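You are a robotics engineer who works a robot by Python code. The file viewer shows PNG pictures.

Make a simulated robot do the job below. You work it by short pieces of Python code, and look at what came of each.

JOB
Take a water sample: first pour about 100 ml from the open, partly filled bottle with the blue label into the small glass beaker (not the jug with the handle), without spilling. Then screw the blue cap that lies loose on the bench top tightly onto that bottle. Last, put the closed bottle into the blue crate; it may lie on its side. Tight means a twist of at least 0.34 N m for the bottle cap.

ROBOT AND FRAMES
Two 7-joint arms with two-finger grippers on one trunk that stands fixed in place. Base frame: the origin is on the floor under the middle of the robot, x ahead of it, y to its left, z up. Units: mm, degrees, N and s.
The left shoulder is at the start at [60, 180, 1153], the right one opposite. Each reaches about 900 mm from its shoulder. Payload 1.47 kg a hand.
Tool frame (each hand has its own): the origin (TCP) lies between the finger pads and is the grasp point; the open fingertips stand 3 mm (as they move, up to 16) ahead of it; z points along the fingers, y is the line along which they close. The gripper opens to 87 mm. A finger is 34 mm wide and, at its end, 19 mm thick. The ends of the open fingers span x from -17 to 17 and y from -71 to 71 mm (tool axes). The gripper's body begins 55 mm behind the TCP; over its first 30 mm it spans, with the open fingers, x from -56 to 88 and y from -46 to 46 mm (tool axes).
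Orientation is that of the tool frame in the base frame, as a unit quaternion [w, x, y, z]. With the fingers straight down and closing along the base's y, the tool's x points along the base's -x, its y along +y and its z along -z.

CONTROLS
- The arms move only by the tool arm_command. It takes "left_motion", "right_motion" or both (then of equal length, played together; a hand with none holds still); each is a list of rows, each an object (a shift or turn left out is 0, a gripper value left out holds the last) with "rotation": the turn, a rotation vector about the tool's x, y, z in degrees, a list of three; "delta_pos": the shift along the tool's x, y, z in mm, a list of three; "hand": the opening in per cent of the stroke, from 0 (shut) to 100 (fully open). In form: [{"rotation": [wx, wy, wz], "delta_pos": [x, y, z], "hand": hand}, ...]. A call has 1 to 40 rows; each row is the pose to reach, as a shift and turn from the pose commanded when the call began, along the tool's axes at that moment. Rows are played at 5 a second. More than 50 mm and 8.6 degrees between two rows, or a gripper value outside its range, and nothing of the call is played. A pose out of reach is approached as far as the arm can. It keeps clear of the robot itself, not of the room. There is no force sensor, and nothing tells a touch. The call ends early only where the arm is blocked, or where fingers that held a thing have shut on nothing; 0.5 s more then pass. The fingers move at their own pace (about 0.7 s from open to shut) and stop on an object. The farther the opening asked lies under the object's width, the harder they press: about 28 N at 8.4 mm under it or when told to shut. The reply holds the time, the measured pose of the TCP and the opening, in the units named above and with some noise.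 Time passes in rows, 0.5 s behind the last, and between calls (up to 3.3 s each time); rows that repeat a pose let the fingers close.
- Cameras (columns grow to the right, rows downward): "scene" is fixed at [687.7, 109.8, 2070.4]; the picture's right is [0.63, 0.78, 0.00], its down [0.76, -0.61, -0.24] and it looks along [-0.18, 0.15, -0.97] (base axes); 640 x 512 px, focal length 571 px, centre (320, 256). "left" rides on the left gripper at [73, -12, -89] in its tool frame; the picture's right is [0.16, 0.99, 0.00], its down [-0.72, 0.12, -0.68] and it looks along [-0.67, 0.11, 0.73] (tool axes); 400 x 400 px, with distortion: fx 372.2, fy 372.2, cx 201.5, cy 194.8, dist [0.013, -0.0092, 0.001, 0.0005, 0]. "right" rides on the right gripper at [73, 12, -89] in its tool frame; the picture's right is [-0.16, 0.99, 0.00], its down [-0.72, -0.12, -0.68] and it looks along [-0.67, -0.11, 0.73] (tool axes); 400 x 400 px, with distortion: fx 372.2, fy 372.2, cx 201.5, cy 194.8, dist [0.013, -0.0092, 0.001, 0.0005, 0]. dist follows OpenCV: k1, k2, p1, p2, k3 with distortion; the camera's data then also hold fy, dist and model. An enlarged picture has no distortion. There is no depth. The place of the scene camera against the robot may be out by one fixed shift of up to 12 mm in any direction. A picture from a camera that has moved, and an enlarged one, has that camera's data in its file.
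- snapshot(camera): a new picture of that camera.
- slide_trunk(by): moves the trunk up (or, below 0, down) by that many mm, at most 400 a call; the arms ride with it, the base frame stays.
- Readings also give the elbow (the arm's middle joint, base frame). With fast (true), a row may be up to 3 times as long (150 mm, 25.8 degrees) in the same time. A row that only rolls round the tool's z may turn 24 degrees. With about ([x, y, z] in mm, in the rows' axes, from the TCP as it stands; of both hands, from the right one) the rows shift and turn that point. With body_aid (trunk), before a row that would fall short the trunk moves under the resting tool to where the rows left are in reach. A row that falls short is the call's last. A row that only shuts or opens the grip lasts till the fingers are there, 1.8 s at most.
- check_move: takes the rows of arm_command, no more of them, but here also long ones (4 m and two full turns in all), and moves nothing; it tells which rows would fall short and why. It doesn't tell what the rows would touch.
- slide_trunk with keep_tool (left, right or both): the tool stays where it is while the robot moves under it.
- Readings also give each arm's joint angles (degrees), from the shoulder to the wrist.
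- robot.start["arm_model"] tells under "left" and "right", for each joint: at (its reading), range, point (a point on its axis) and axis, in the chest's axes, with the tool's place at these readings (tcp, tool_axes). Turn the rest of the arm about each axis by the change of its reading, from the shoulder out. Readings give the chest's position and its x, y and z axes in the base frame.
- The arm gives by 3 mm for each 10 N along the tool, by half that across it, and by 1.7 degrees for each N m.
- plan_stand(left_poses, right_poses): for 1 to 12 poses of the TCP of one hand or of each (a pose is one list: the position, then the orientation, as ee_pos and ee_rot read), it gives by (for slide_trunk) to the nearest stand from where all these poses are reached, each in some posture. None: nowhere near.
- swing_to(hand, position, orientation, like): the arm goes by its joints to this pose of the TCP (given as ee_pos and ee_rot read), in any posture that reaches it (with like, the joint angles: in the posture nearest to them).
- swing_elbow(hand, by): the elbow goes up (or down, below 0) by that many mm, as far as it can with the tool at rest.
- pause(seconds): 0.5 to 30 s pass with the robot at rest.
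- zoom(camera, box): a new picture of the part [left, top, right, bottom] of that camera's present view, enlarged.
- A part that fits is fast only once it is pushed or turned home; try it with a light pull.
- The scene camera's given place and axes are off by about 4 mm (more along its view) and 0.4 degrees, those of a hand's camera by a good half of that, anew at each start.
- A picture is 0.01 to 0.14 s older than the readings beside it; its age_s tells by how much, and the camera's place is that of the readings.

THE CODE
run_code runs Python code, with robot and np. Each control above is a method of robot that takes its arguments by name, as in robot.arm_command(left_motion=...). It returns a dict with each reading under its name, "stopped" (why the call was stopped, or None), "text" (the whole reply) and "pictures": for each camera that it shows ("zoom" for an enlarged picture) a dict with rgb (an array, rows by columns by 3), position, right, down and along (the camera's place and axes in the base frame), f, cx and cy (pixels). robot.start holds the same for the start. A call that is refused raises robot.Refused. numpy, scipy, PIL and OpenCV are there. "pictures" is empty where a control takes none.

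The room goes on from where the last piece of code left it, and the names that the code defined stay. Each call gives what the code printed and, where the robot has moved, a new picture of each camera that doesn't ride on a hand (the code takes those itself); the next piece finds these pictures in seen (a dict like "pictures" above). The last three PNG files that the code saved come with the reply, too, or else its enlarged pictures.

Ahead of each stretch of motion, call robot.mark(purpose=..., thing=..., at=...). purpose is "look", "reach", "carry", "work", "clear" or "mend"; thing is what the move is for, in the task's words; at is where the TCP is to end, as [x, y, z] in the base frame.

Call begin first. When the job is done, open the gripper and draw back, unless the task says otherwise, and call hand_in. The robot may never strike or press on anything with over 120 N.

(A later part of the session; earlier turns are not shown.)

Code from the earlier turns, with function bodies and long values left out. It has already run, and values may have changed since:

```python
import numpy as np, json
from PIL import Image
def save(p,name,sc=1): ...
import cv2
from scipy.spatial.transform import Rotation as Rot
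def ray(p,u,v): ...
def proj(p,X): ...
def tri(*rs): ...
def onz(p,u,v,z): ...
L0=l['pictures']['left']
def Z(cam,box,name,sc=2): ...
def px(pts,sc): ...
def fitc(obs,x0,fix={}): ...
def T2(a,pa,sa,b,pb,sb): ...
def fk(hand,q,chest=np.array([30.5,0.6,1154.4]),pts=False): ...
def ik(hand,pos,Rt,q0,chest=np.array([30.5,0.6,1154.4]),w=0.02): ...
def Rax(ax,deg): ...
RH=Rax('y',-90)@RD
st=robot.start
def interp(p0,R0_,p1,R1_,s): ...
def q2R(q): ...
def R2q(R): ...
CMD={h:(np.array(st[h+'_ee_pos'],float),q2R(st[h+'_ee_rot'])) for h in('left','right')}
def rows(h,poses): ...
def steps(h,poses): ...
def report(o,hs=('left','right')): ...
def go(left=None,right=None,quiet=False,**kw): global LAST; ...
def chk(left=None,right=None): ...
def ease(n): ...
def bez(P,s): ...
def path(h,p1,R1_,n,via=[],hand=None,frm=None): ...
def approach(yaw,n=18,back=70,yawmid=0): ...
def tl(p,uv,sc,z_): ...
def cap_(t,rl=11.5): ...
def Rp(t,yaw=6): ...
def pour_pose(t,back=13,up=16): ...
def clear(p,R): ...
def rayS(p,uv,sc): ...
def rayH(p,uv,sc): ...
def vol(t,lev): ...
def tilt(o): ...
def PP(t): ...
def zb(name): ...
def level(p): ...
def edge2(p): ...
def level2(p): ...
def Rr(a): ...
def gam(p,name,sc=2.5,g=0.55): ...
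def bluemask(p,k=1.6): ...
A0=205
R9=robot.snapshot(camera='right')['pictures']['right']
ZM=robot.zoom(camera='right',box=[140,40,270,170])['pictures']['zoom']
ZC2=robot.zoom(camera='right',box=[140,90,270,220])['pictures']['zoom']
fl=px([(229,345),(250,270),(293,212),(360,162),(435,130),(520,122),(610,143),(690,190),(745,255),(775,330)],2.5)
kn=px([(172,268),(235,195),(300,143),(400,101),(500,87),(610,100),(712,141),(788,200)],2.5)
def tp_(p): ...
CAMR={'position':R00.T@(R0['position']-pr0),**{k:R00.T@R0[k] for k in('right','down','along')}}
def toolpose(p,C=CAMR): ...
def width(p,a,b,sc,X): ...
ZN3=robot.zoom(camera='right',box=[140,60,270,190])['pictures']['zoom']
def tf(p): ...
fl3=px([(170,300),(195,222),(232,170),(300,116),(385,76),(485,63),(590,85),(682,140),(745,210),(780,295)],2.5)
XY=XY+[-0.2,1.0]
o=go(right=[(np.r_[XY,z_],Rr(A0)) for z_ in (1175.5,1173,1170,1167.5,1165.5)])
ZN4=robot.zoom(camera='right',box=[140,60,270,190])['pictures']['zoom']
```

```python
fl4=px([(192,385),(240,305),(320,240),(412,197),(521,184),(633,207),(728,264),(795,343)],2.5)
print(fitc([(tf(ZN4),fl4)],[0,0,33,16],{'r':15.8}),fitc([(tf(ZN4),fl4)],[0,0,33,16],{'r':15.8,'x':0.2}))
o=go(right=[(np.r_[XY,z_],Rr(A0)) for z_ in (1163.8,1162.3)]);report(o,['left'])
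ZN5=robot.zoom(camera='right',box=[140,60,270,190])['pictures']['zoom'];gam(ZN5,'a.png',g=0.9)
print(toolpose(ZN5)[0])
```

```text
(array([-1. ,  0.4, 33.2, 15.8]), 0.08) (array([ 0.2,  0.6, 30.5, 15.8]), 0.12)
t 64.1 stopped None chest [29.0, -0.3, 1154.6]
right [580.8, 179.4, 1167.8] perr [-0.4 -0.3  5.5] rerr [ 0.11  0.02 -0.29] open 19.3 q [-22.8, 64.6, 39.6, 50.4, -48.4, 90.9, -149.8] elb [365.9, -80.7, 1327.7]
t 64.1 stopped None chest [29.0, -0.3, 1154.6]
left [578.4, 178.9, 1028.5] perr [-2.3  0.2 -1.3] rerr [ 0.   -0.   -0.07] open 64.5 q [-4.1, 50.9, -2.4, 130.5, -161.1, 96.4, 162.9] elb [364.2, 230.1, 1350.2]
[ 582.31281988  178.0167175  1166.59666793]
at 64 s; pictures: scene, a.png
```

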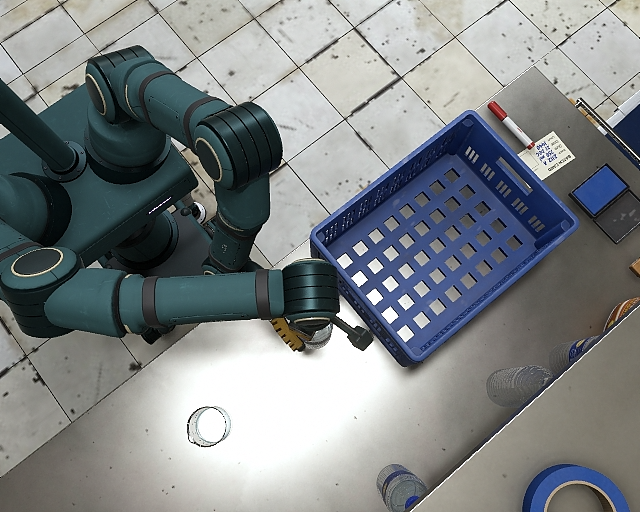

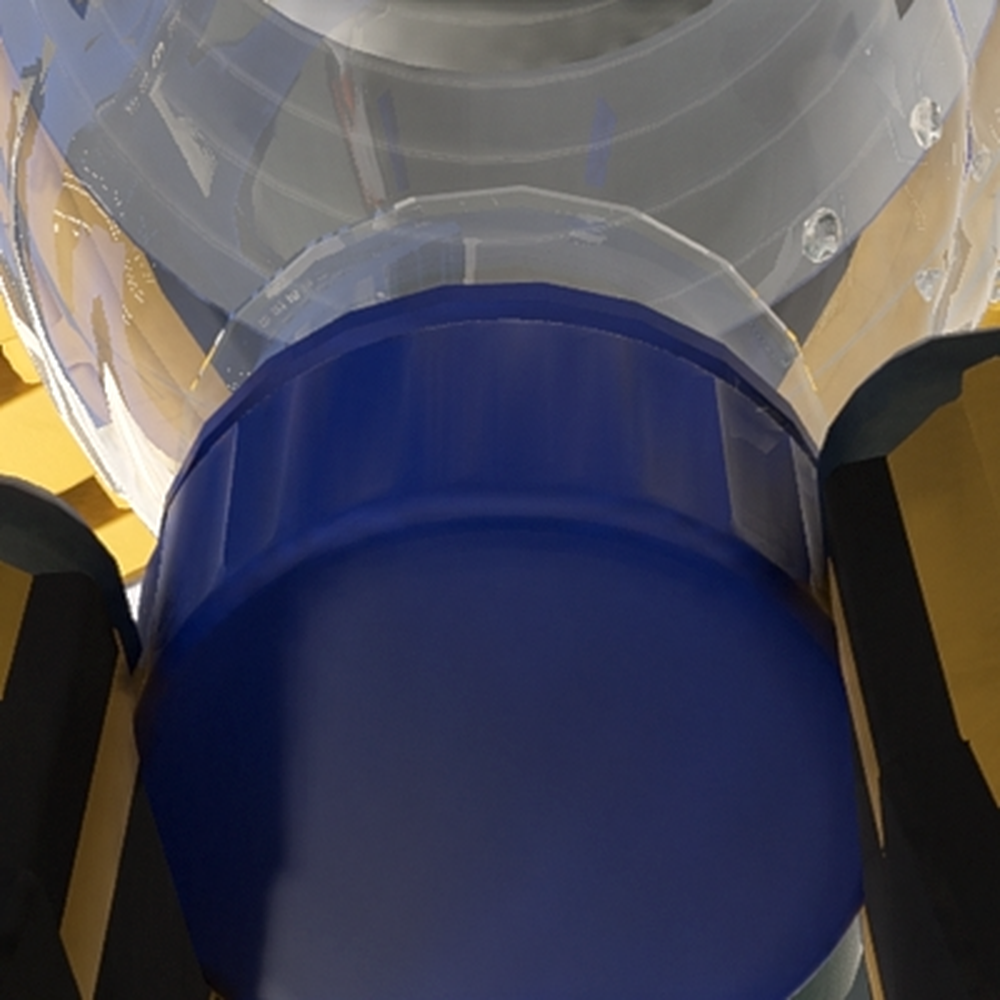

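```python
La=robot.snapshot(camera='left')['pictures']['left']
robot.mark(purpose='work',thing='screw the blue cap tight',at=[XY[0],XY[1],1162.])
TZ=np.r_[XY,1162.3]
o=go(right=[(TZ,Rr(A0-170*s)) for s in ease(12)]);report(o,['left'])
ZN6=robot.zoom(camera='right',box=[140,60,270,190])['pictures']['zoom'];gam(ZN6,'a.png',g=0.8)
Lb=robot.snapshot(camera='left')['pictures']['left']
Image.fromarray(np.hstack([La['rgb'],Lb['rgb']])).resize((1400,700)).save('b.png')
print(toolpose(ZN6)[0])
```

```text
t 66.9 stopped None chest [30.9, -1.0, 1155.2]
right [581.3, 179.4, 1166.7] perr [ 0.1 -0.3  4.4] rerr [ 0.22  0.07 -0.09] open 19.4 q [-32.0, 60.6, 14.7, 50.3, -27.8, 84.8, 12.0] elb [338.5, -55.3, 1355.9]
t 66.9 stopped None chest [30.9, -1.0, 1155.2]
left [578.4, 178.7, 1028.5] perr [-2.3  0.  -1.3] rerr [ 0.01 -0.08 -0.09] open 64.5 q [-4.1, 51.0, -2.4, 130.5, -161.2, 96.6, 162.9] elb [368.0, 229.3, 1349.8]
[ 580.04767834  180.4875935  1166.53031162]
at 67 s; pictures: scene, a.png, b.png
```

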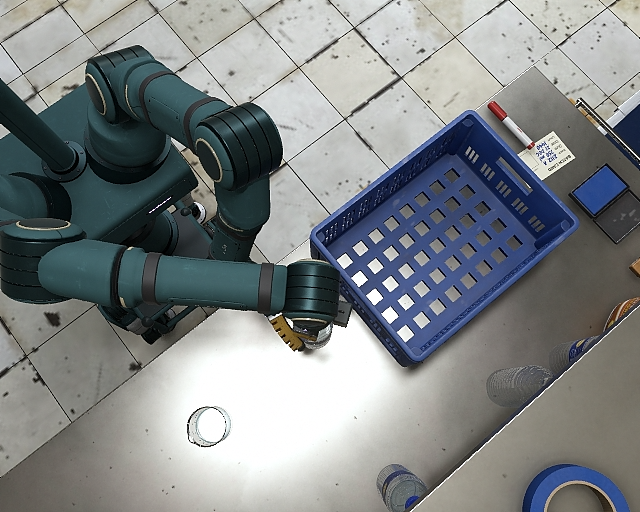

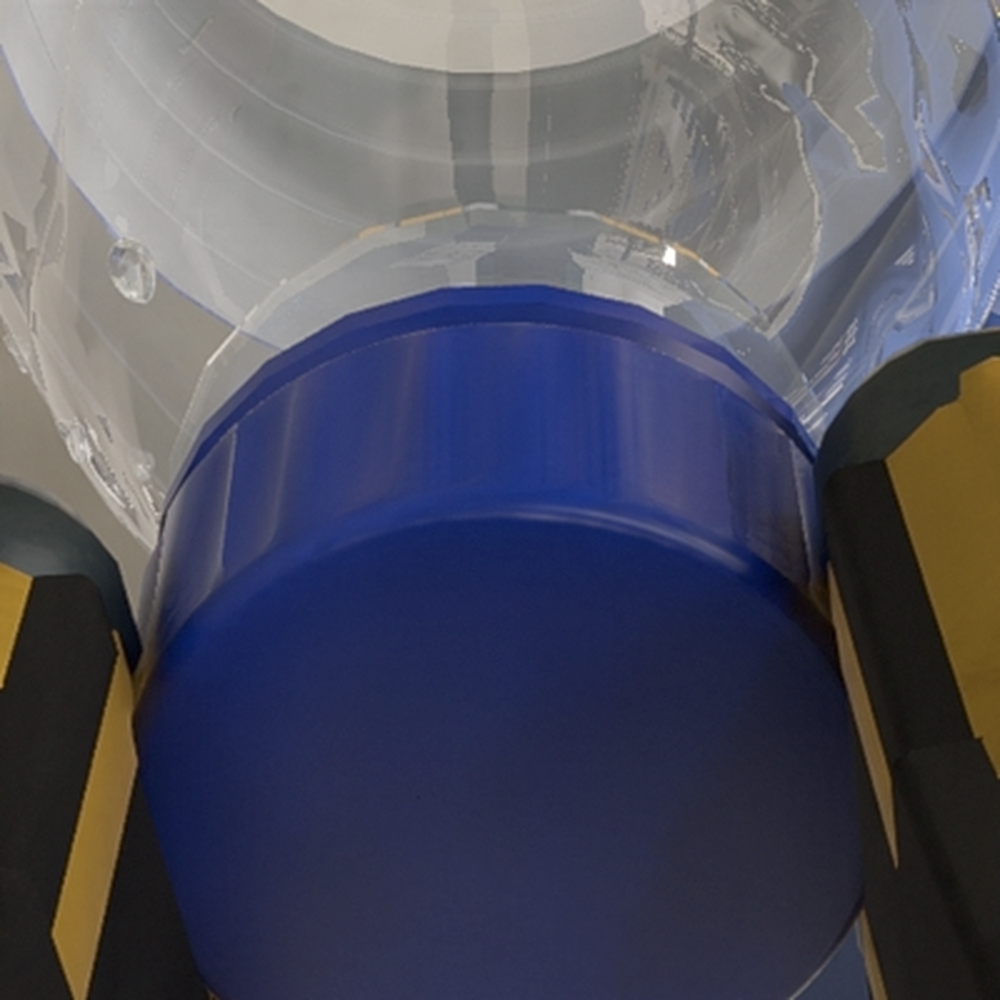

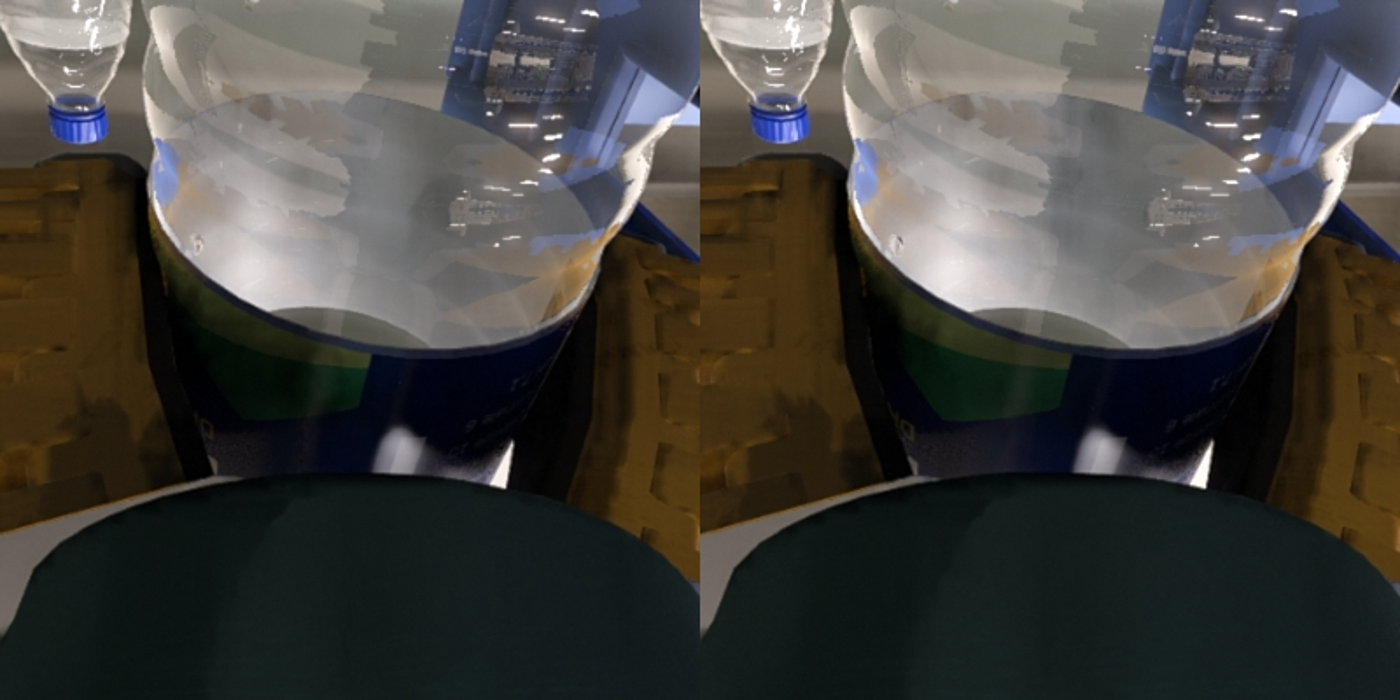

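```python
def lshift(a,b):
    A=cv2.resize(a['rgb'],None,fx=4,fy=4,interpolation=cv2.INTER_CUBIC).astype('float32');B_=cv2.resize(b['rgb'],None,fx=4,fy=4,interpolation=cv2.INTER_CUBIC).astype('float32')
    A=A[:,:,1]-A[:,:,2];B_=B_[:,:,1]-B_[:,:,2]
    t=A[206*4:245*4,185*4:230*4];r_=cv2.matchTemplate(B_[170*4:268*4,100*4:260*4],t,cv2.TM_CCOEFF_NORMED)
    _,mx,_,loc=cv2.minMaxLoc(r_);return loc[0]/4+100-185,loc[1]/4+170-206,round(mx,2)
ang=A0-170
def turn(d,n,dz=0):
    global ang,TZ
    P=[(TZ+[0,0,dz*s],Rr(ang-d*s)) for s in ease(n)]
    o=go(right=P);ang-=d;TZ=TZ+[0,0,dz]
    Lx=robot.snapshot(camera='left')['pictures']['left'];sh=lshift(La,Lx)
    lag=np.degrees(Rot.from_matrix(q2R(o['right_ee_rot'])@CMD['right'][1].T).as_rotvec())[2]
    report(o,['left']);print('ang',ang,'lag',lag,'label shift',sh)
    return o,lag,sh,Lx
print(lshift(La,Lb))
o,lag,sh,Lx=turn(110,8)
if lag<0.35 and abs(sh[0])<8: o,lag,sh,Lx=turn(48,4)
ZN7=robot.zoom(camera='right',box=[140,60,270,190])['pictures']['zoom'];gam(ZN7,'a.png',g=0.8)
Image.fromarray(np.hstack([La['rgb'],Lx['rgb']])).resize((1400,700)).save('b.png')
print(o['text'])
```

```text
(0.5, -0.25, 0.98)
t 68.8 stopped None chest [31.0, -1.0, 1155.1]
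right [582.1, 179.5, 1164.9] perr [ 0.9 -0.2  2.6] rerr [ 0.36 -0.28 -0.3 ] open 18.5 q [-40.8, 59.7, -7.0, 51.1, -9.9, 81.3, 114.3] elb [311.4, -29.2, 1371.1]
t 68.8 stopped None chest [31.0, -1.0, 1155.1]
left [578.8, 178.7, 1028.5] perr [-1.9  0.  -1.3] rerr [-0.01  0.08 -0.09] open 64.5 q [-4.1, 50.9, -2.4, 130.5, -161.2, 96.3, 162.9] elb [364.2, 230.1, 1349.7]
ang -75 lag -0.29783126516555164 label shift (0.25, -0.25, 0.99)
t 69.9 stopped None chest [30.8, -0.9, 1154.8]
right [581.5, 179.8, 1165.7] perr [0.3 0.1 3.4] rerr [ 0.06 -0.36  0.13] open 18.5 q [-44.0, 60.2, -14.4, 51.2, -3.9, 81.0, 159.4] elb [307.0, -19.9, 1370.7]
t 69.9 stopped None chest [30.8, -0.9, 1154.8]
left [578.6, 178.9, 1028.5] perr [-2.1  0.2 -1.3] rerr [-0.08 -0.01  0.01] open 64.5 q [-4.1, 50.9, -2.3, 130.5, -161.2, 96.4, 163.0] elb [364.2, 230.2, 1348.6]
ang -123 lag 0.12943595698229265 label shift (0.25, -0.5, 1.0)
t: 69.9
left_ee_pos: [578.6, 178.9, 1028.5]
left_ee_rot: [0.699, -0.105, 0.699, 0.104]
left_opening: 64.5
left_joint angles: [-4.1, 50.9, -2.3, 130.5, -161.2, 96.4, 163.0]
left_elbow: [364.2, 230.2, 1348.6]
right_ee_pos: [581.5, 179.8, 1165.7]
right_ee_rot: [0.001, 0.878, 0.478, 0.003]
right_opening: 18.5
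right_joint angles: [-44.0, 60.2, -14.4, 51.2, -3.9, 81.0, 159.4]
right_elbow: [307.0, -19.9, 1370.7]
right joints allow a turn about the tool's z of: [20.0, -350.0]
trunk travel left (down, up): [-153.0, 77.0]
chest position: [30.8, -0.9, 1154.8]
chest axes: [[1.0, 0.0, 0.0002], [0.0, 1.0, -0.0001], [-0.0002, 0.0001, 1.0]]
at 70 s; pictures: scene, a.png, b.png
```

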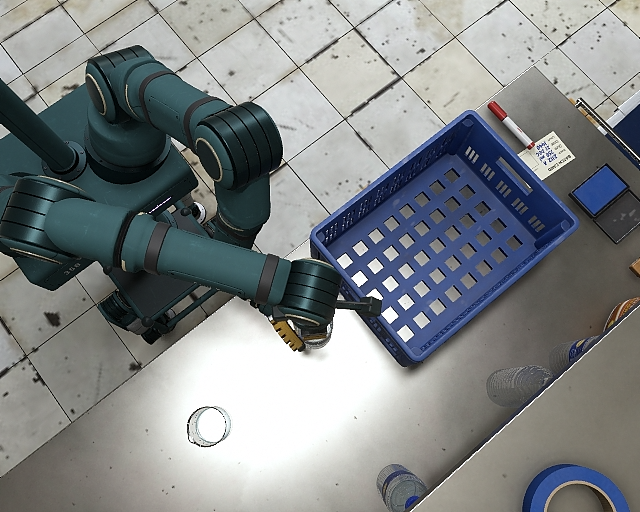

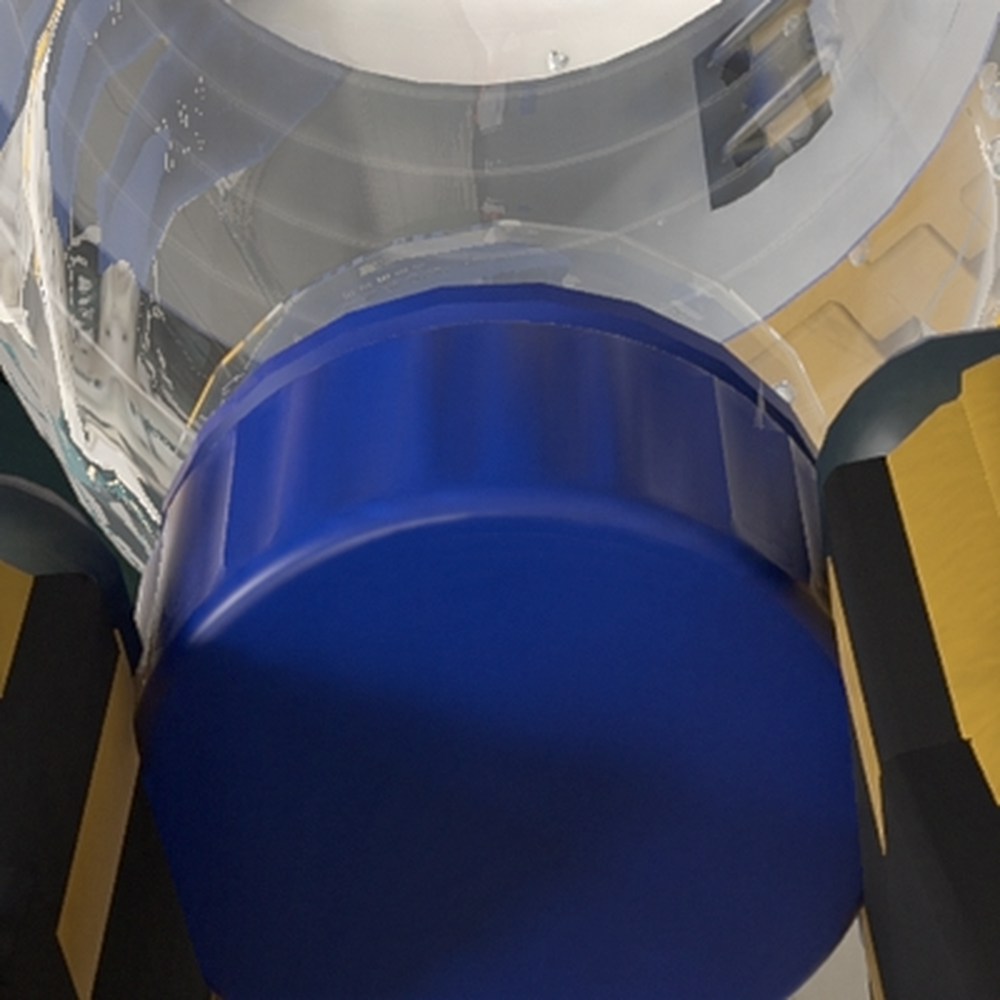

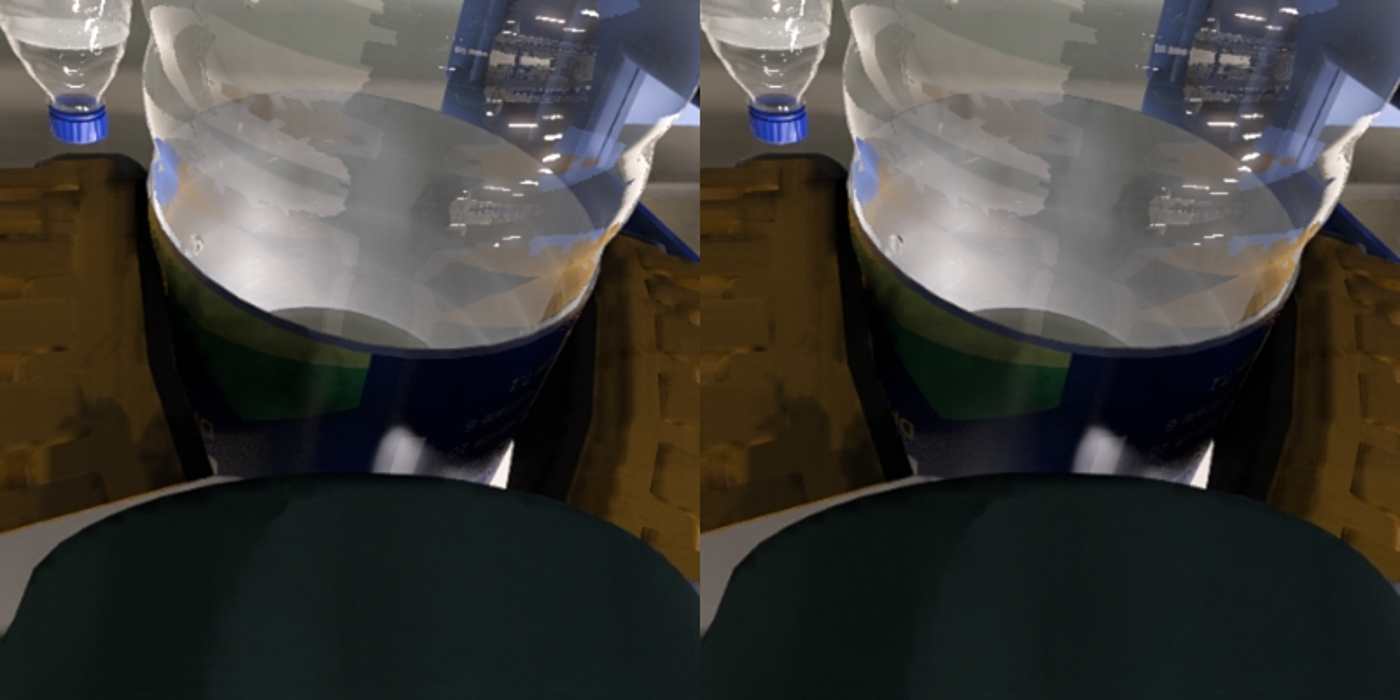

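```python
TZ=np.r_[XY,1160.0]
A1=207
P=[(np.r_[XY,1163.],Rr(ang),48),(np.r_[XY,1161.5],Rr(ang),48),(TZ,Rr(ang),48),(TZ,Rr(ang),48)]+[(TZ,Rr(ang+(A1-ang)*s),48) for s in ease(20)]
print(steps('right',P));c_=chk(right=P);assert 'every row' in c_['text']
o=go(right=P[:3])
assert o['right_opening']>36
c_=chk(right=P[4:]);assert 'every row' in c_['text']
o=go(right=P[4:]);ang=A1
ZN8=robot.zoom(camera='right',box=[125,70,285,230])['pictures']['zoom'];gam(ZN8,'a.png',g=0.8)
print(o['text'])
```

```text
(np.float64(1.5), np.float64(22.2))
right hand would fall short: row 15, 16, 17, 18, 19, 20, 21, 22, 23 (row 15: the arm would meet the other arm; short by 0.0 mm and 139.0 degrees; another posture of the arm reaches the last pose; with body_aid the robot looks for a place from which the rows are in reach)
Traceback (most recent call last):
  File "code42", line 5, in <module>
    print(steps('right',P));c_=chk(right=P);assert 'every row' in c_['text']
                                                   ^^^^^^^^^^^^^^^^^^^^^^^^^
AssertionError
at 70 s; pictures: scene
```

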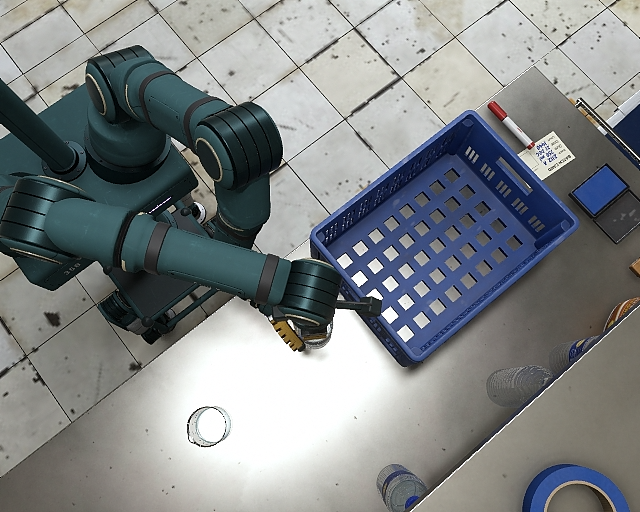

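```python
for z_,h_,n_ in ((1160,None,20),(1162.3,48,20),(1162.3,None,20),(1165,48,20),(1160,48,8),(1160,48,36),(1160,42,20)):
    print(z_,h_,n_,end=' ');chk(right=[(np.r_[XY,z_],Rr(ang+(A1-ang)*s),h_) for s in ease(n_)])
```

```text
1160 None 20 right hand would fall short: row 11, 12, 13, 14, 15, 16, 17, 18, 19 (row 11: the arm would meet the other arm; short by 0.0 mm and 138.0 degrees; another posture of the arm reaches the last pose; with body_aid the robot looks for a place from which the rows are in reach)
1162.3 48 20 right hand would fall short: row 11, 12, 13, 14, 15, 16, 17, 18, 19 (row 11: the arm would meet the other arm; short by 0.0 mm and 138.0 degrees; another posture of the arm reaches the last pose; with body_aid the robot looks for a place from which the rows are in reach)
1162.3 None 20 right hand would fall short: row 11, 12, 13, 14, 15, 16, 17, 18, 19 (row 11: the arm would meet the other arm; short by 0.0 mm and 138.0 degrees; another posture of the arm reaches the last pose; with body_aid the robot looks for a place from which the rows are in reach)
1165 48 20 right hand would fall short: row 11, 12, 13, 14, 15, 16, 17, 18, 19 (row 11: the arm would meet the other arm; short by 0.0 mm and 138.0 degrees; another posture of the arm reaches the last pose; with body_aid the robot looks for a place from which the rows are in reach)
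1160 48 8 right hand would fall short: row 5, 6, 7, 8 (row 5: the arm would meet the other arm; short by 0.0 mm and 106.0 degrees; another posture of the arm reaches the last pose; with body_aid the robot looks for a place from which the rows are in reach)
1160 48 36 right hand would fall short: row 20, 21, 22, 23, 24, 25, 26, 27, 28, 29, 30, 31, 32, 33, 34 (row 20: the arm would meet the other arm; short by 1.0 mm and 136.0 degrees; another posture of the arm reaches the last pose; with body_aid the robot looks for a place from which the rows are in reach)
1160 42 20 right hand would fall short: row 11, 12, 13, 14, 15, 16, 17, 18, 19 (row 11: the arm would meet the other arm; short by 0.0 mm and 138.0 degrees; another posture of the arm reaches the last pose; with body_aid the robot looks for a place from which the rows are in reach)
at 70 s; pictures: scene
```

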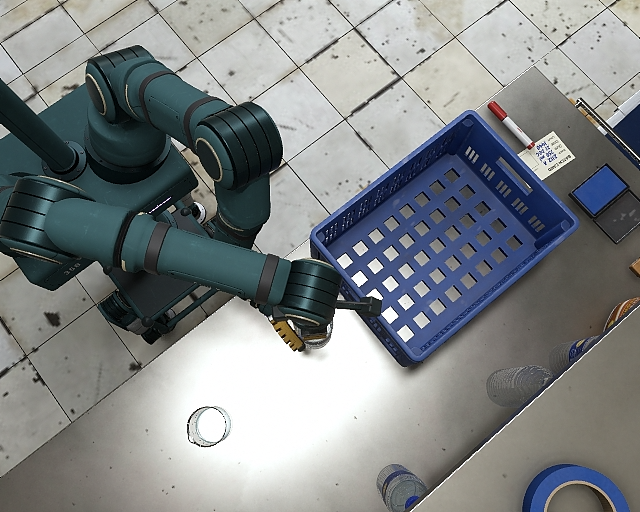

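```python
def rows(h,poses):
    p0,R0_=CMD[h];out=[];prev=np.zeros(3)
    for P in poses:
        rv=np.degrees(Rot.from_matrix(R0_.T@P[1]).as_rotvec());n_=np.linalg.norm(rv)
        if n_>1e-6: rv=min((rv*(n_+k*360)/n_ for k in(-1,0,1)),key=lambda v:np.linalg.norm(v-prev))
        prev=rv
        r_={'delta_pos':(R0_.T@(np.array(P[0])-p0)).round(4).tolist(),'rotation':rv.round(4).tolist()}
        if len(P)>2 and P[2] is not None: r_['hand']=float(P[2])
        out.append(r_)
    return out
P=[(CMD['right'][0],Rr(ang),48),(TZ,Rr(ang+4),48)]+[(TZ,Rr(ang+4+(A1-ang-4)*s),48) for s in ease(20)]
print(steps('right',P));c_=chk(right=P);assert 'every row' in c_['text']
o=go(right=P);ang=A1
ZN8=robot.zoom(camera='right',box=[125,70,285,230])['pictures']['zoom'];gam(ZN8,'a.png',g=0.8)
print(o['text'])
```

```text
(np.float64(2.3), np.float64(21.9))
every row is in reach
t 75.2 stopped None chest [31.1, -0.9, 1154.9]
right [580.5, 179.6, 1160.6] perr [-0.7 -0.1  0.6] rerr [0.33 0.08 0.41] open 43.5 q [-22.0, 65.2, 41.1, 51.0, -49.6, 90.8, -151.7] elb [365.7, -82.6, 1324.2]
t: 75.2
left_ee_pos: [578.9, 178.8, 1028.5]
left_ee_rot: [0.698, -0.104, 0.7, 0.104]
left_opening: 64.5
left_joint angles: [-4.1, 50.8, -2.3, 130.5, -161.1, 96.3, 162.9]
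left_elbow: [362.4, 230.6, 1350.1]
right_ee_pos: [580.5, 179.6, 1160.6]
right_ee_rot: [-0.003, 0.972, 0.237, 0.0]
right_opening: 43.5
right_joint angles: [-22.0, 65.2, 41.1, 51.0, -49.6, 90.8, -151.7]
right_elbow: [365.7, -82.6, 1324.2]
right joints allow a turn about the tool's z of: [350.0, -20.0]
trunk travel left (down, up): [-153.0, 77.0]
chest position: [31.1, -0.9, 1154.9]
chest axes: [[1.0, 0.0, -0.0001], [0.0, 1.0, -0.0001], [0.0001, 0.0001, 1.0]]
at 75 s; pictures: scene, a.png
```

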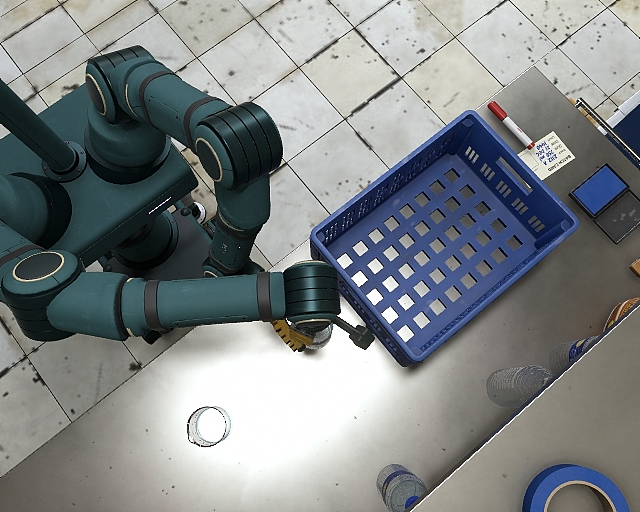

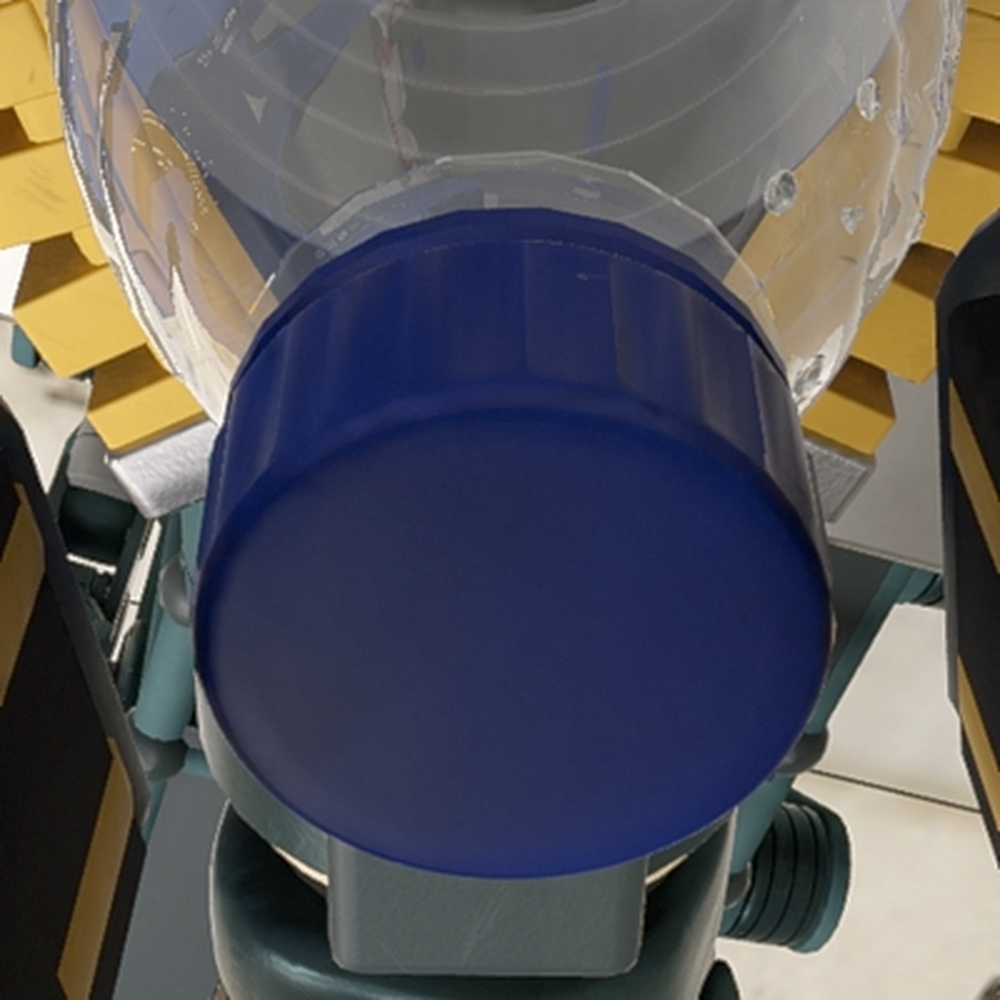

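```python
TZ=np.r_[XY,1158.0]
P=[(CMD['right'][0],Rr(ang),0),(TZ,Rr(ang-5),0)]+[(TZ,Rr(ang-5-92*s),0) for s in ease(6)]
o=go(right=P);ang-=97
def capzoom(): return robot.zoom(camera='right',box=[140,85,275,220])['pictures']['zoom']
caps=[capzoom()]
Lx=robot.snapshot(camera='left')['pictures']['left'];print(lshift(La,Lx));report(o,['left'])
gam(caps[0],'a.png',g=0.7)
```

```text
t 77.7 stopped None chest [30.8, -1.0, 1155.5]
right [580.8, 179.9, 1161.6] perr [-0.4  0.2  3.6] rerr [ 0.22 -0.29 -0.05] open 21.7 q [-26.7, 62.2, 27.7, 51.4, -38.8, 86.6, -58.3] elb [352.5, -73.3, 1343.5]
(0.25, -0.5, 0.99)
t 77.7 stopped None chest [30.8, -1.0, 1155.5]
left [578.9, 178.6, 1028.5] perr [-1.8 -0.1 -1.3] rerr [ 0.07  0.09 -0.17] open 64.5 q [-4.1, 51.0, -2.4, 130.5, -161.3, 96.4, 162.9] elb [365.9, 228.4, 1348.6]
at 78 s; pictures: scene, a.png
```

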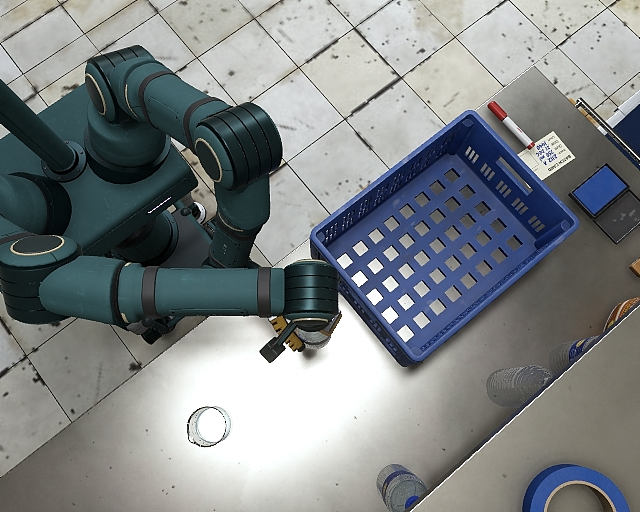

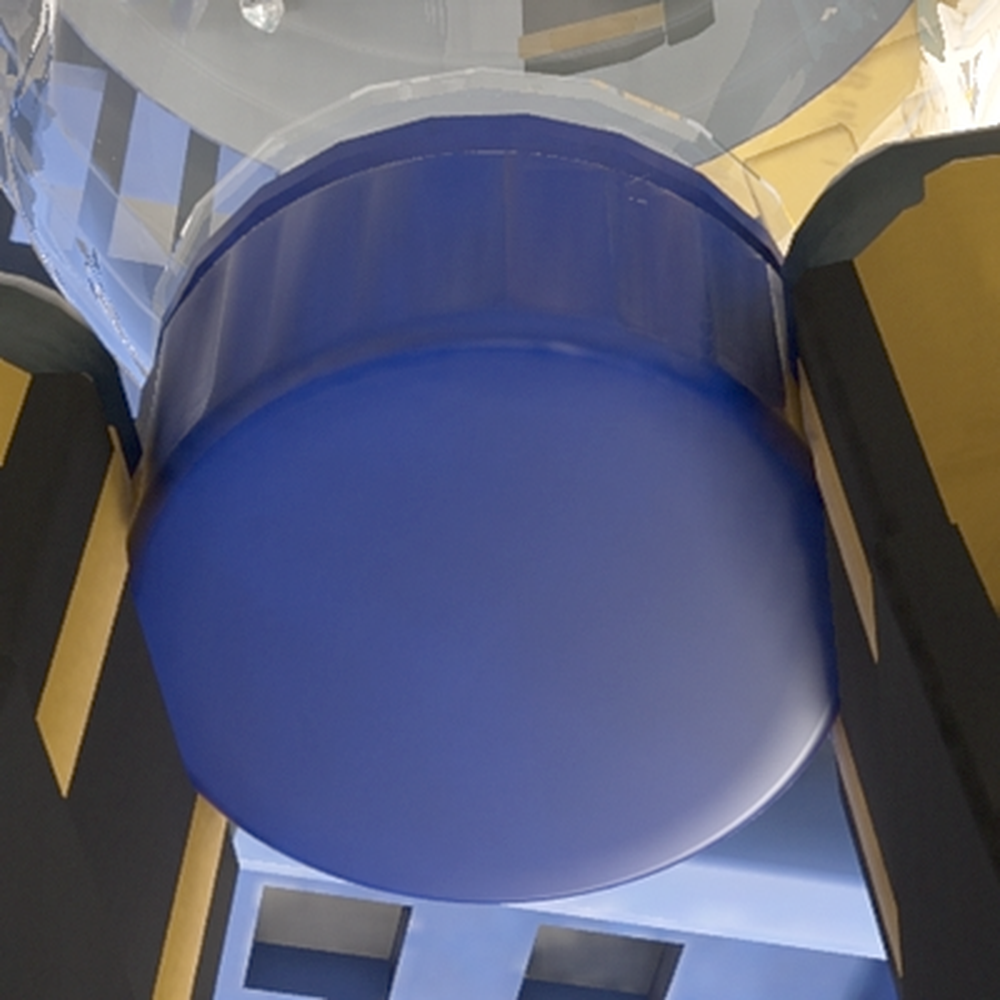

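```python
for k in range(4):
    o,lag,sh,Lx=turn(53,4)
    caps.append(capzoom())
    if lag>0.4 or abs(sh[0]-0.25)>1.2 or o['stopped']: break
def strip(cs,name):
    ims=[(255*(c['rgb'][:190]/255.)**0.7).astype('uint8') for c in cs]
    im=Image.fromarray(np.vstack(ims));im.resize((int(im.width*2.2),int(im.height*2.2)),Image.LANCZOS).save(name)
strip(caps[-3:],'a.png')
Image.fromarray(np.hstack([La['rgb'],Lx['rgb']])).resize((1400,700)).save('b.png')
```

```text
t 79.2 stopped None chest [30.5, -1.2, 1155.5]
right [581.2, 180.1, 1162.8] perr [0.  0.4 4.8] rerr [ 0.58 -0.6   0.9 ] open 21.7 q [-30.2, 60.5, 18.3, 51.7, -30.9, 83.8, -9.3] elb [342.0, -64.8, 1353.6]
t 79.2 stopped None chest [30.5, -1.2, 1155.5]
left [576.6, 176.6, 1030.1] perr [-4.1 -2.1  0.3] rerr [-0.18  0.14 -0.58] open 58.9 q [-4.1, 50.8, -2.4, 131.1, -161.8, 96.6, 163.2] elb [364.5, 228.0, 1351.4]
ang 57 lag 0.8977074267561415 label shift (9.25, -34.25, 0.69)
at 79 s; pictures: scene, a.png, b.png
```

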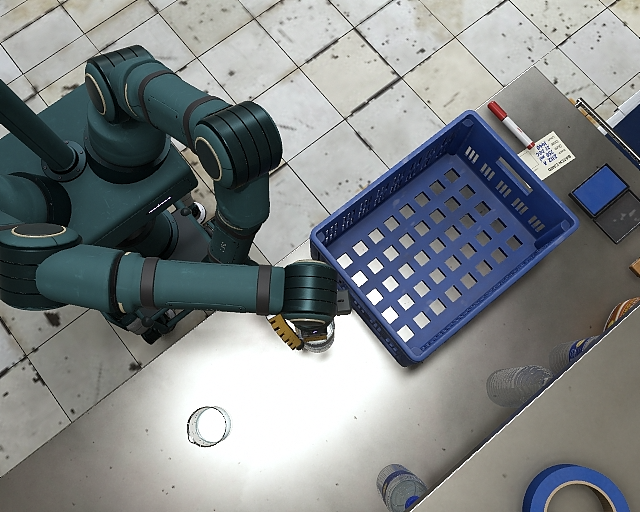

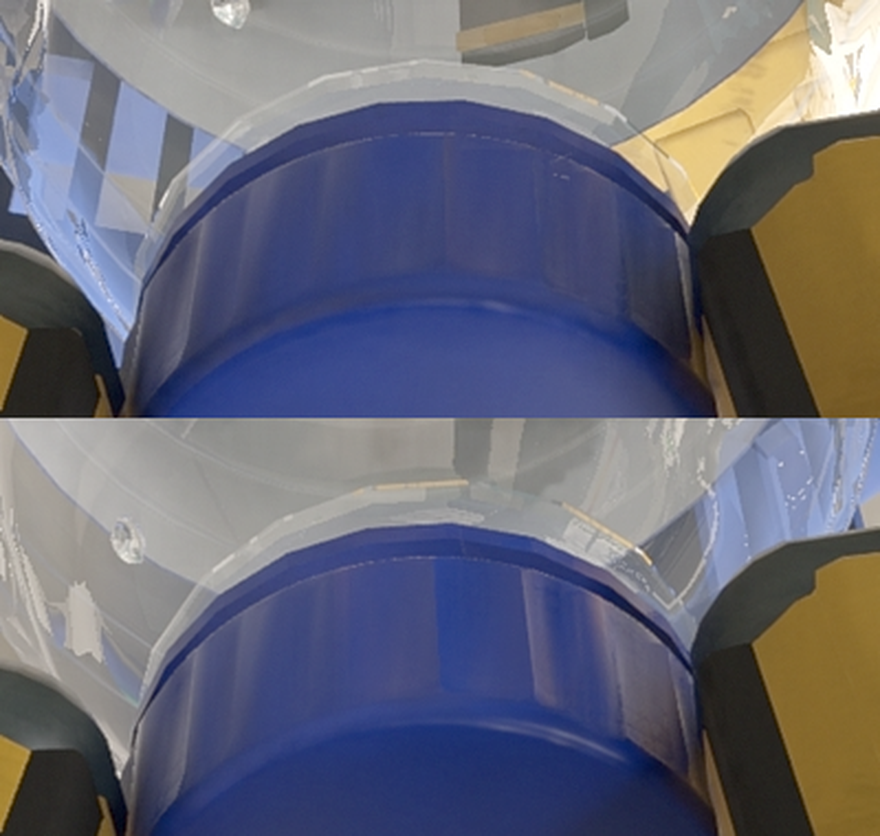

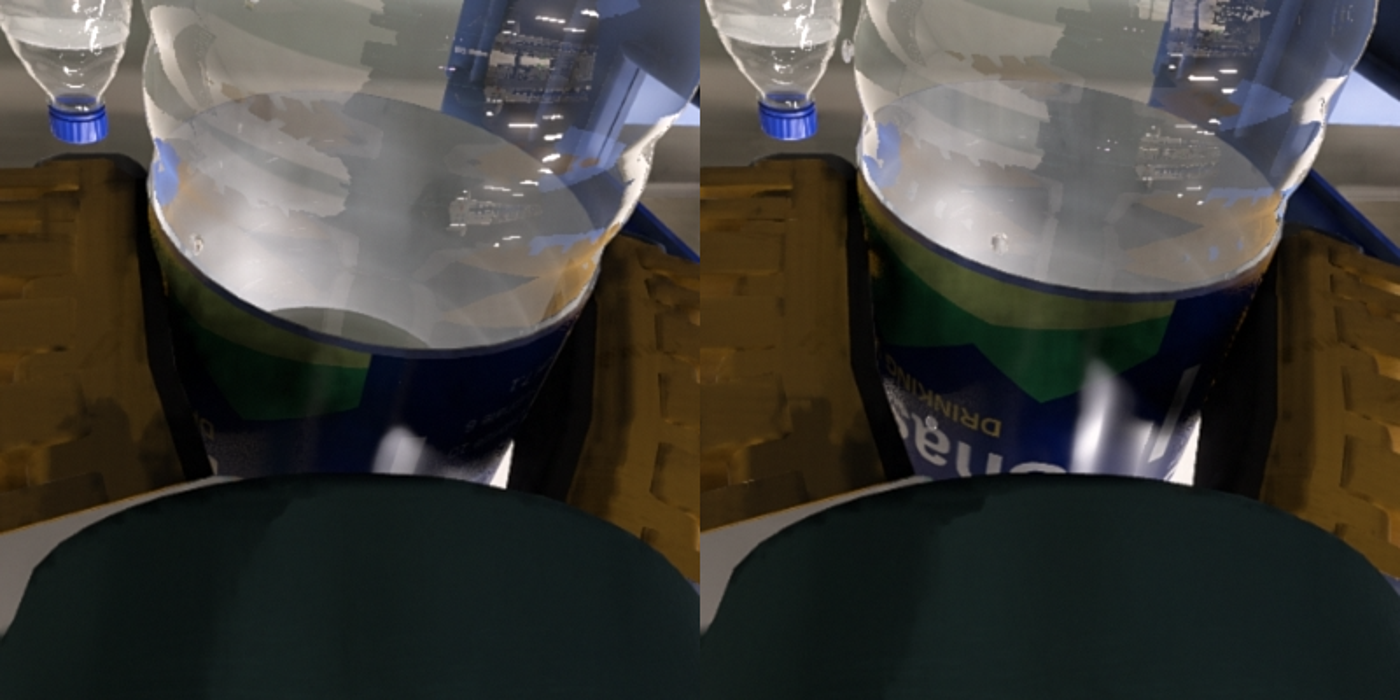

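```python
def yawerr(R,a): return np.degrees(Rot.from_matrix(R@Rr(a).T).as_rotvec()).round(2)
Q=[(205,[-25.4,65.3,40.0,42.8,-48.5,96.2,-152.7],R9),(205,[-23.3,64.4,39.9,48.7,-48.2,92.6,-150.5],ZN3),(205,[-22.8,64.6,39.6,50.4,-48.4,90.9,-149.8],ZN5),(35,[-32.0,60.6,14.7,50.3,-27.8,84.8,12.0],ZN6),(-75,[-40.8,59.7,-7.0,51.1,-9.9,81.3,114.3],None),(-123,[-44.0,60.2,-14.4,51.2,-3.9,81.0,159.4],ZN7),(207,[-22.0,65.2,41.1,51.0,-49.6,90.8,-151.7],ZN8),(110,[-26.7,62.2,27.7,51.4,-38.8,86.6,-58.3],caps[0]),(57,[-30.2,60.5,18.3,51.7,-30.9,83.8,-9.3],caps[1])]
for a_,q_,p_ in Q: print(a_,'fk',yawerr(fk('right',q_)[1],a_),'cam',None if p_ is None else yawerr(toolpose(p_)[1],a_))
Rn=robot.snapshot(camera='right')['pictures']['right'];print('now',yawerr(toolpose(Rn)[1],57));gam(Rn,'a.png',g=0.8)
Ln=robot.snapshot(camera='left')['pictures']['left'];gam(Ln,'b.png',g=0.7)
pl0,Rl0=np.array(st['left_ee_pos']),q2R(st['left_ee_rot'])
CAML={'position':np.array([73.,-12,-89]),**{k:Rl0.T@L0[k] for k in('right','down','along')}}
def tfl(p):
    q=dict(p);q.update(CAML);return q
c0,_=fitc([(tfl(La),px([(160,222),(200,270),(270,314),(370,344),(440,350),(510,342),(570,317)],1.75))],[0,0,0,36],{'r':36.2}) if False else (None,None)
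def lab(p,pts,sc):
    q=dict(p);q['position']=RH@CAML['position']
    for k in('right','down','along'): q[k]=RH@CAML[k]
    c,e=fitc([(q,px(pts,sc))],[5,0,-20,36],{'r':36.2});return c,e,q
c0,e,q0=lab(La,[(160,222),(200,270),(270,314),(370,344),(440,350),(510,342),(570,317)],1.75);k0=onz(q0,*px([(372,345)],1.75)[0],c0[2])
c1,e1,q1=lab(Lx,[(168,197),(210,235),(280,268),(370,289),(440,292),(510,285),(560,262)],1.75);k1=onz(q1,*px([(476,291)],1.75)[0],c1[2])
print(c0,e,c1,e1,np.degrees(np.arctan2(*(c0[:2]-k0[:2])[::-1])),np.degrees(np.arctan2(*(c1[:2]-k1[:2])[::-1])))
```

```text
205 fk [ 0.15  0.1  -0.23] cam [ 0.24  0.19 -0.23]
205 fk [ 0.16  0.18 -0.31] cam [ 0.19  0.25 -0.27]
205 fk [ 0.16 -0.06 -0.32] cam [ 0.34  0.03 -0.3 ]
35 fk [0.1  0.08 0.06] cam [ 0.01 -0.04 -0.01]
-75 fk [ 0.35 -0.2  -0.18] cam None
-123 fk [ 0.09 -0.27  0.01] cam [ 0.22 -0.06 -0.  ]
207 fk [0.26 0.18 0.23] cam [0.36 0.34 0.15]
110 fk [ 0.1  -0.21  0.06] cam [ 0.29 -0.53  0.01]
57 fk [ 0.64 -0.56  0.83] cam [ 0.6  -0.73  0.91]
now [ 0.6  -0.73  0.91]
[  5.5   1.6 -19.4  36.2] 0.06 [ 11.6  -0.9 -23.1  36.2] 0.2 4.247813077437112 -21.28714658868801
at 79 s; pictures: a.png, b.png
```

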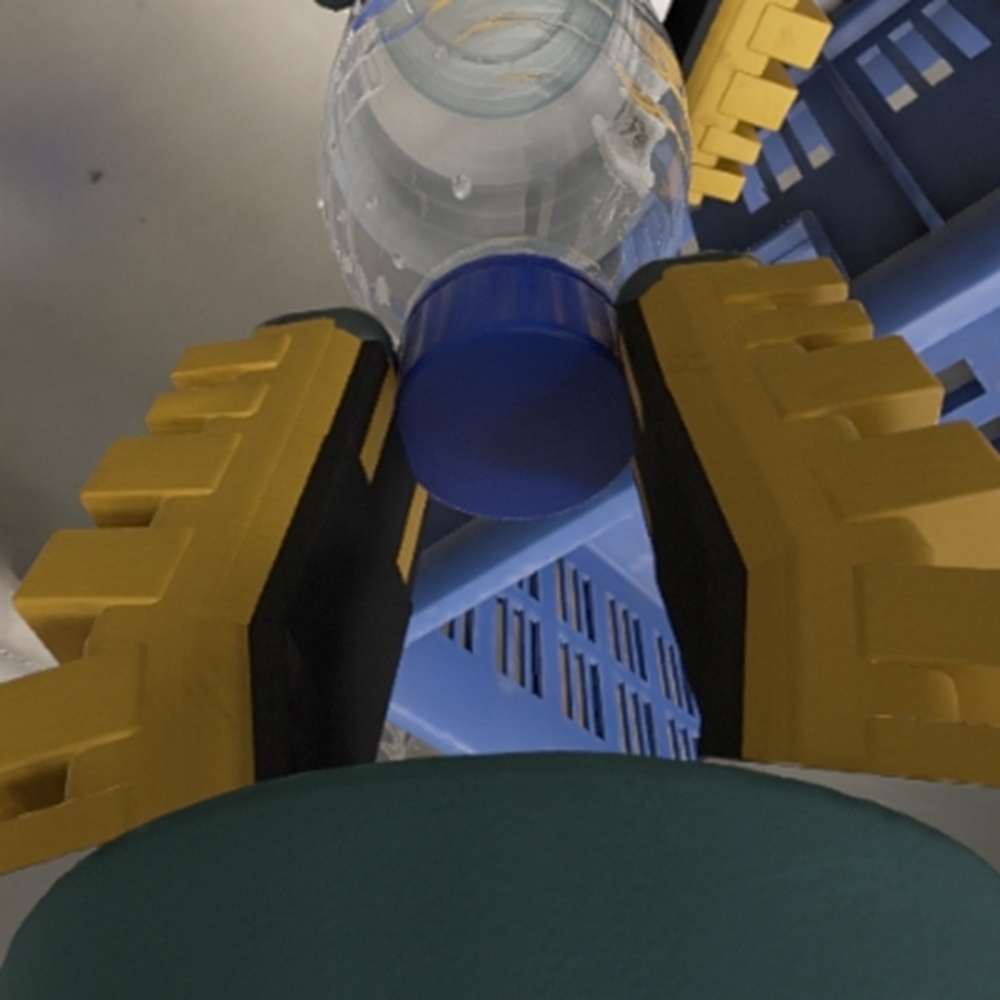

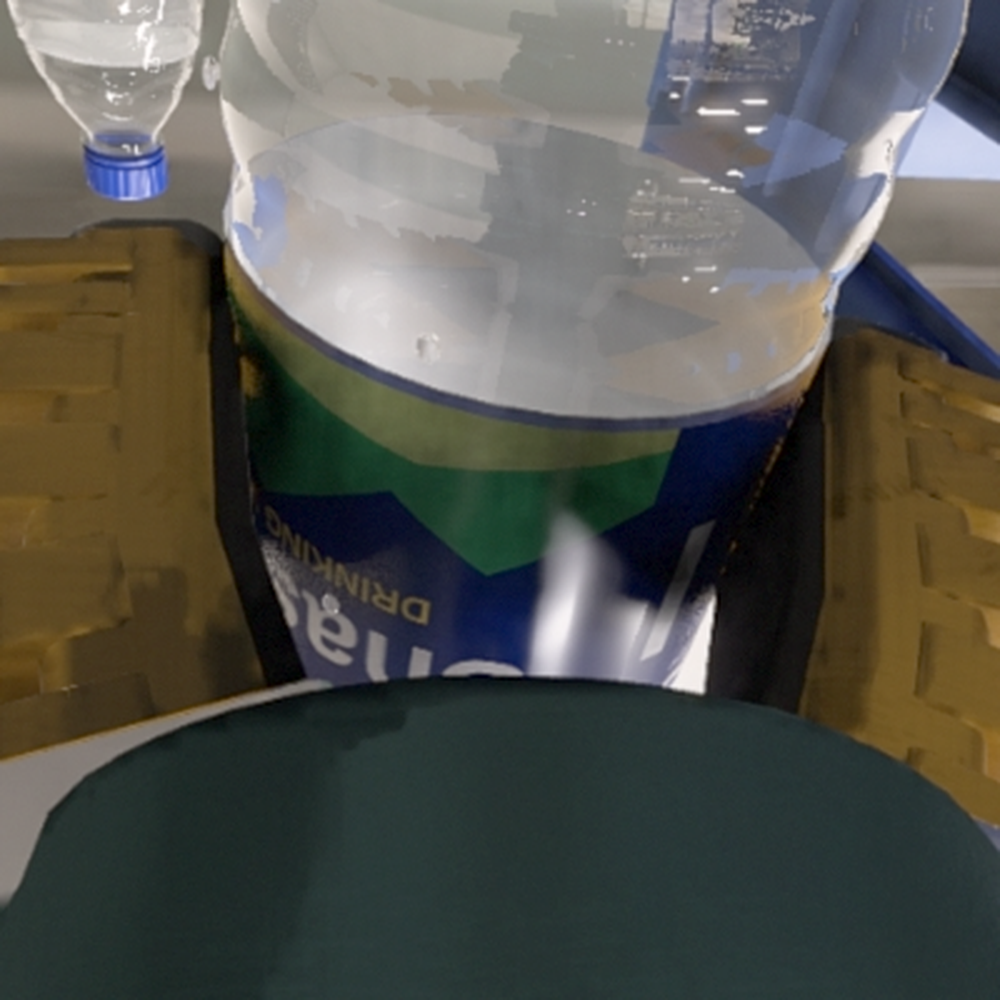

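```python
PK=np.array([440,-100,1290.])
robot.mark(purpose='clear',thing='blue cap',at=PK.tolist())
P=[(CMD['right'][0],Rr(ang),60)]+path('right',PK,Rr(10),14,via=[np.r_[XY,1250.],np.r_[XY+[-5,-15],1280.],[500,0,1290]],hand=None)
P=P[:5]+[(p,R,100) for p,R,_ in P[5:]]
print(steps('right',P),[p[0].round().tolist() for p in P[:6]]);c_=chk(right=P);assert 'every row' in c_['text']
o=go(right=P);report(o,['left'])
Ln2=robot.snapshot(camera='left')['pictures']['left'];gam(Ln2,'a.png',2,g=0.7)
ZS10=Z('scene',[245,270,365,366],'b.png',1.5)
Rn2=robot.snapshot(camera='right')['pictures']['right'];gam(Rn2,'c.png',g=0.9)
```

```text
(np.float64(43.9), np.float64(4.5)) [[581.0, 180.0, 1158.0], [581.0, 180.0, 1169.0], [581.0, 179.0, 1186.0], [580.0, 176.0, 1205.0], [577.0, 170.0, 1224.0], [572.0, 158.0, 1241.0]]
every row is in reach
t 83.4 stopped None chest [30.4, -0.9, 1152.3]
right [441.6, -99.8, 1290.9] perr [1.6 0.2 0.9] rerr [ 0.    0.   -0.24] open 87.2 q [-16.5, 9.2, 11.2, 99.5, -19.8, 81.8, 22.5] elb [148.4, -268.9, 1499.2]
t 83.4 stopped None chest [30.4, -0.9, 1152.3]
left [580.6, 177.3, 1030.2] perr [-0.1 -1.4  0.4] rerr [-0.12  0.23 -0.01] open 58.6 q [-4.1, 50.6, -2.2, 130.6, -160.8, 96.1, 162.8] elb [362.7, 228.1, 1349.6]
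at 83 s; pictures: scene, a.png, b.png, c.png
```

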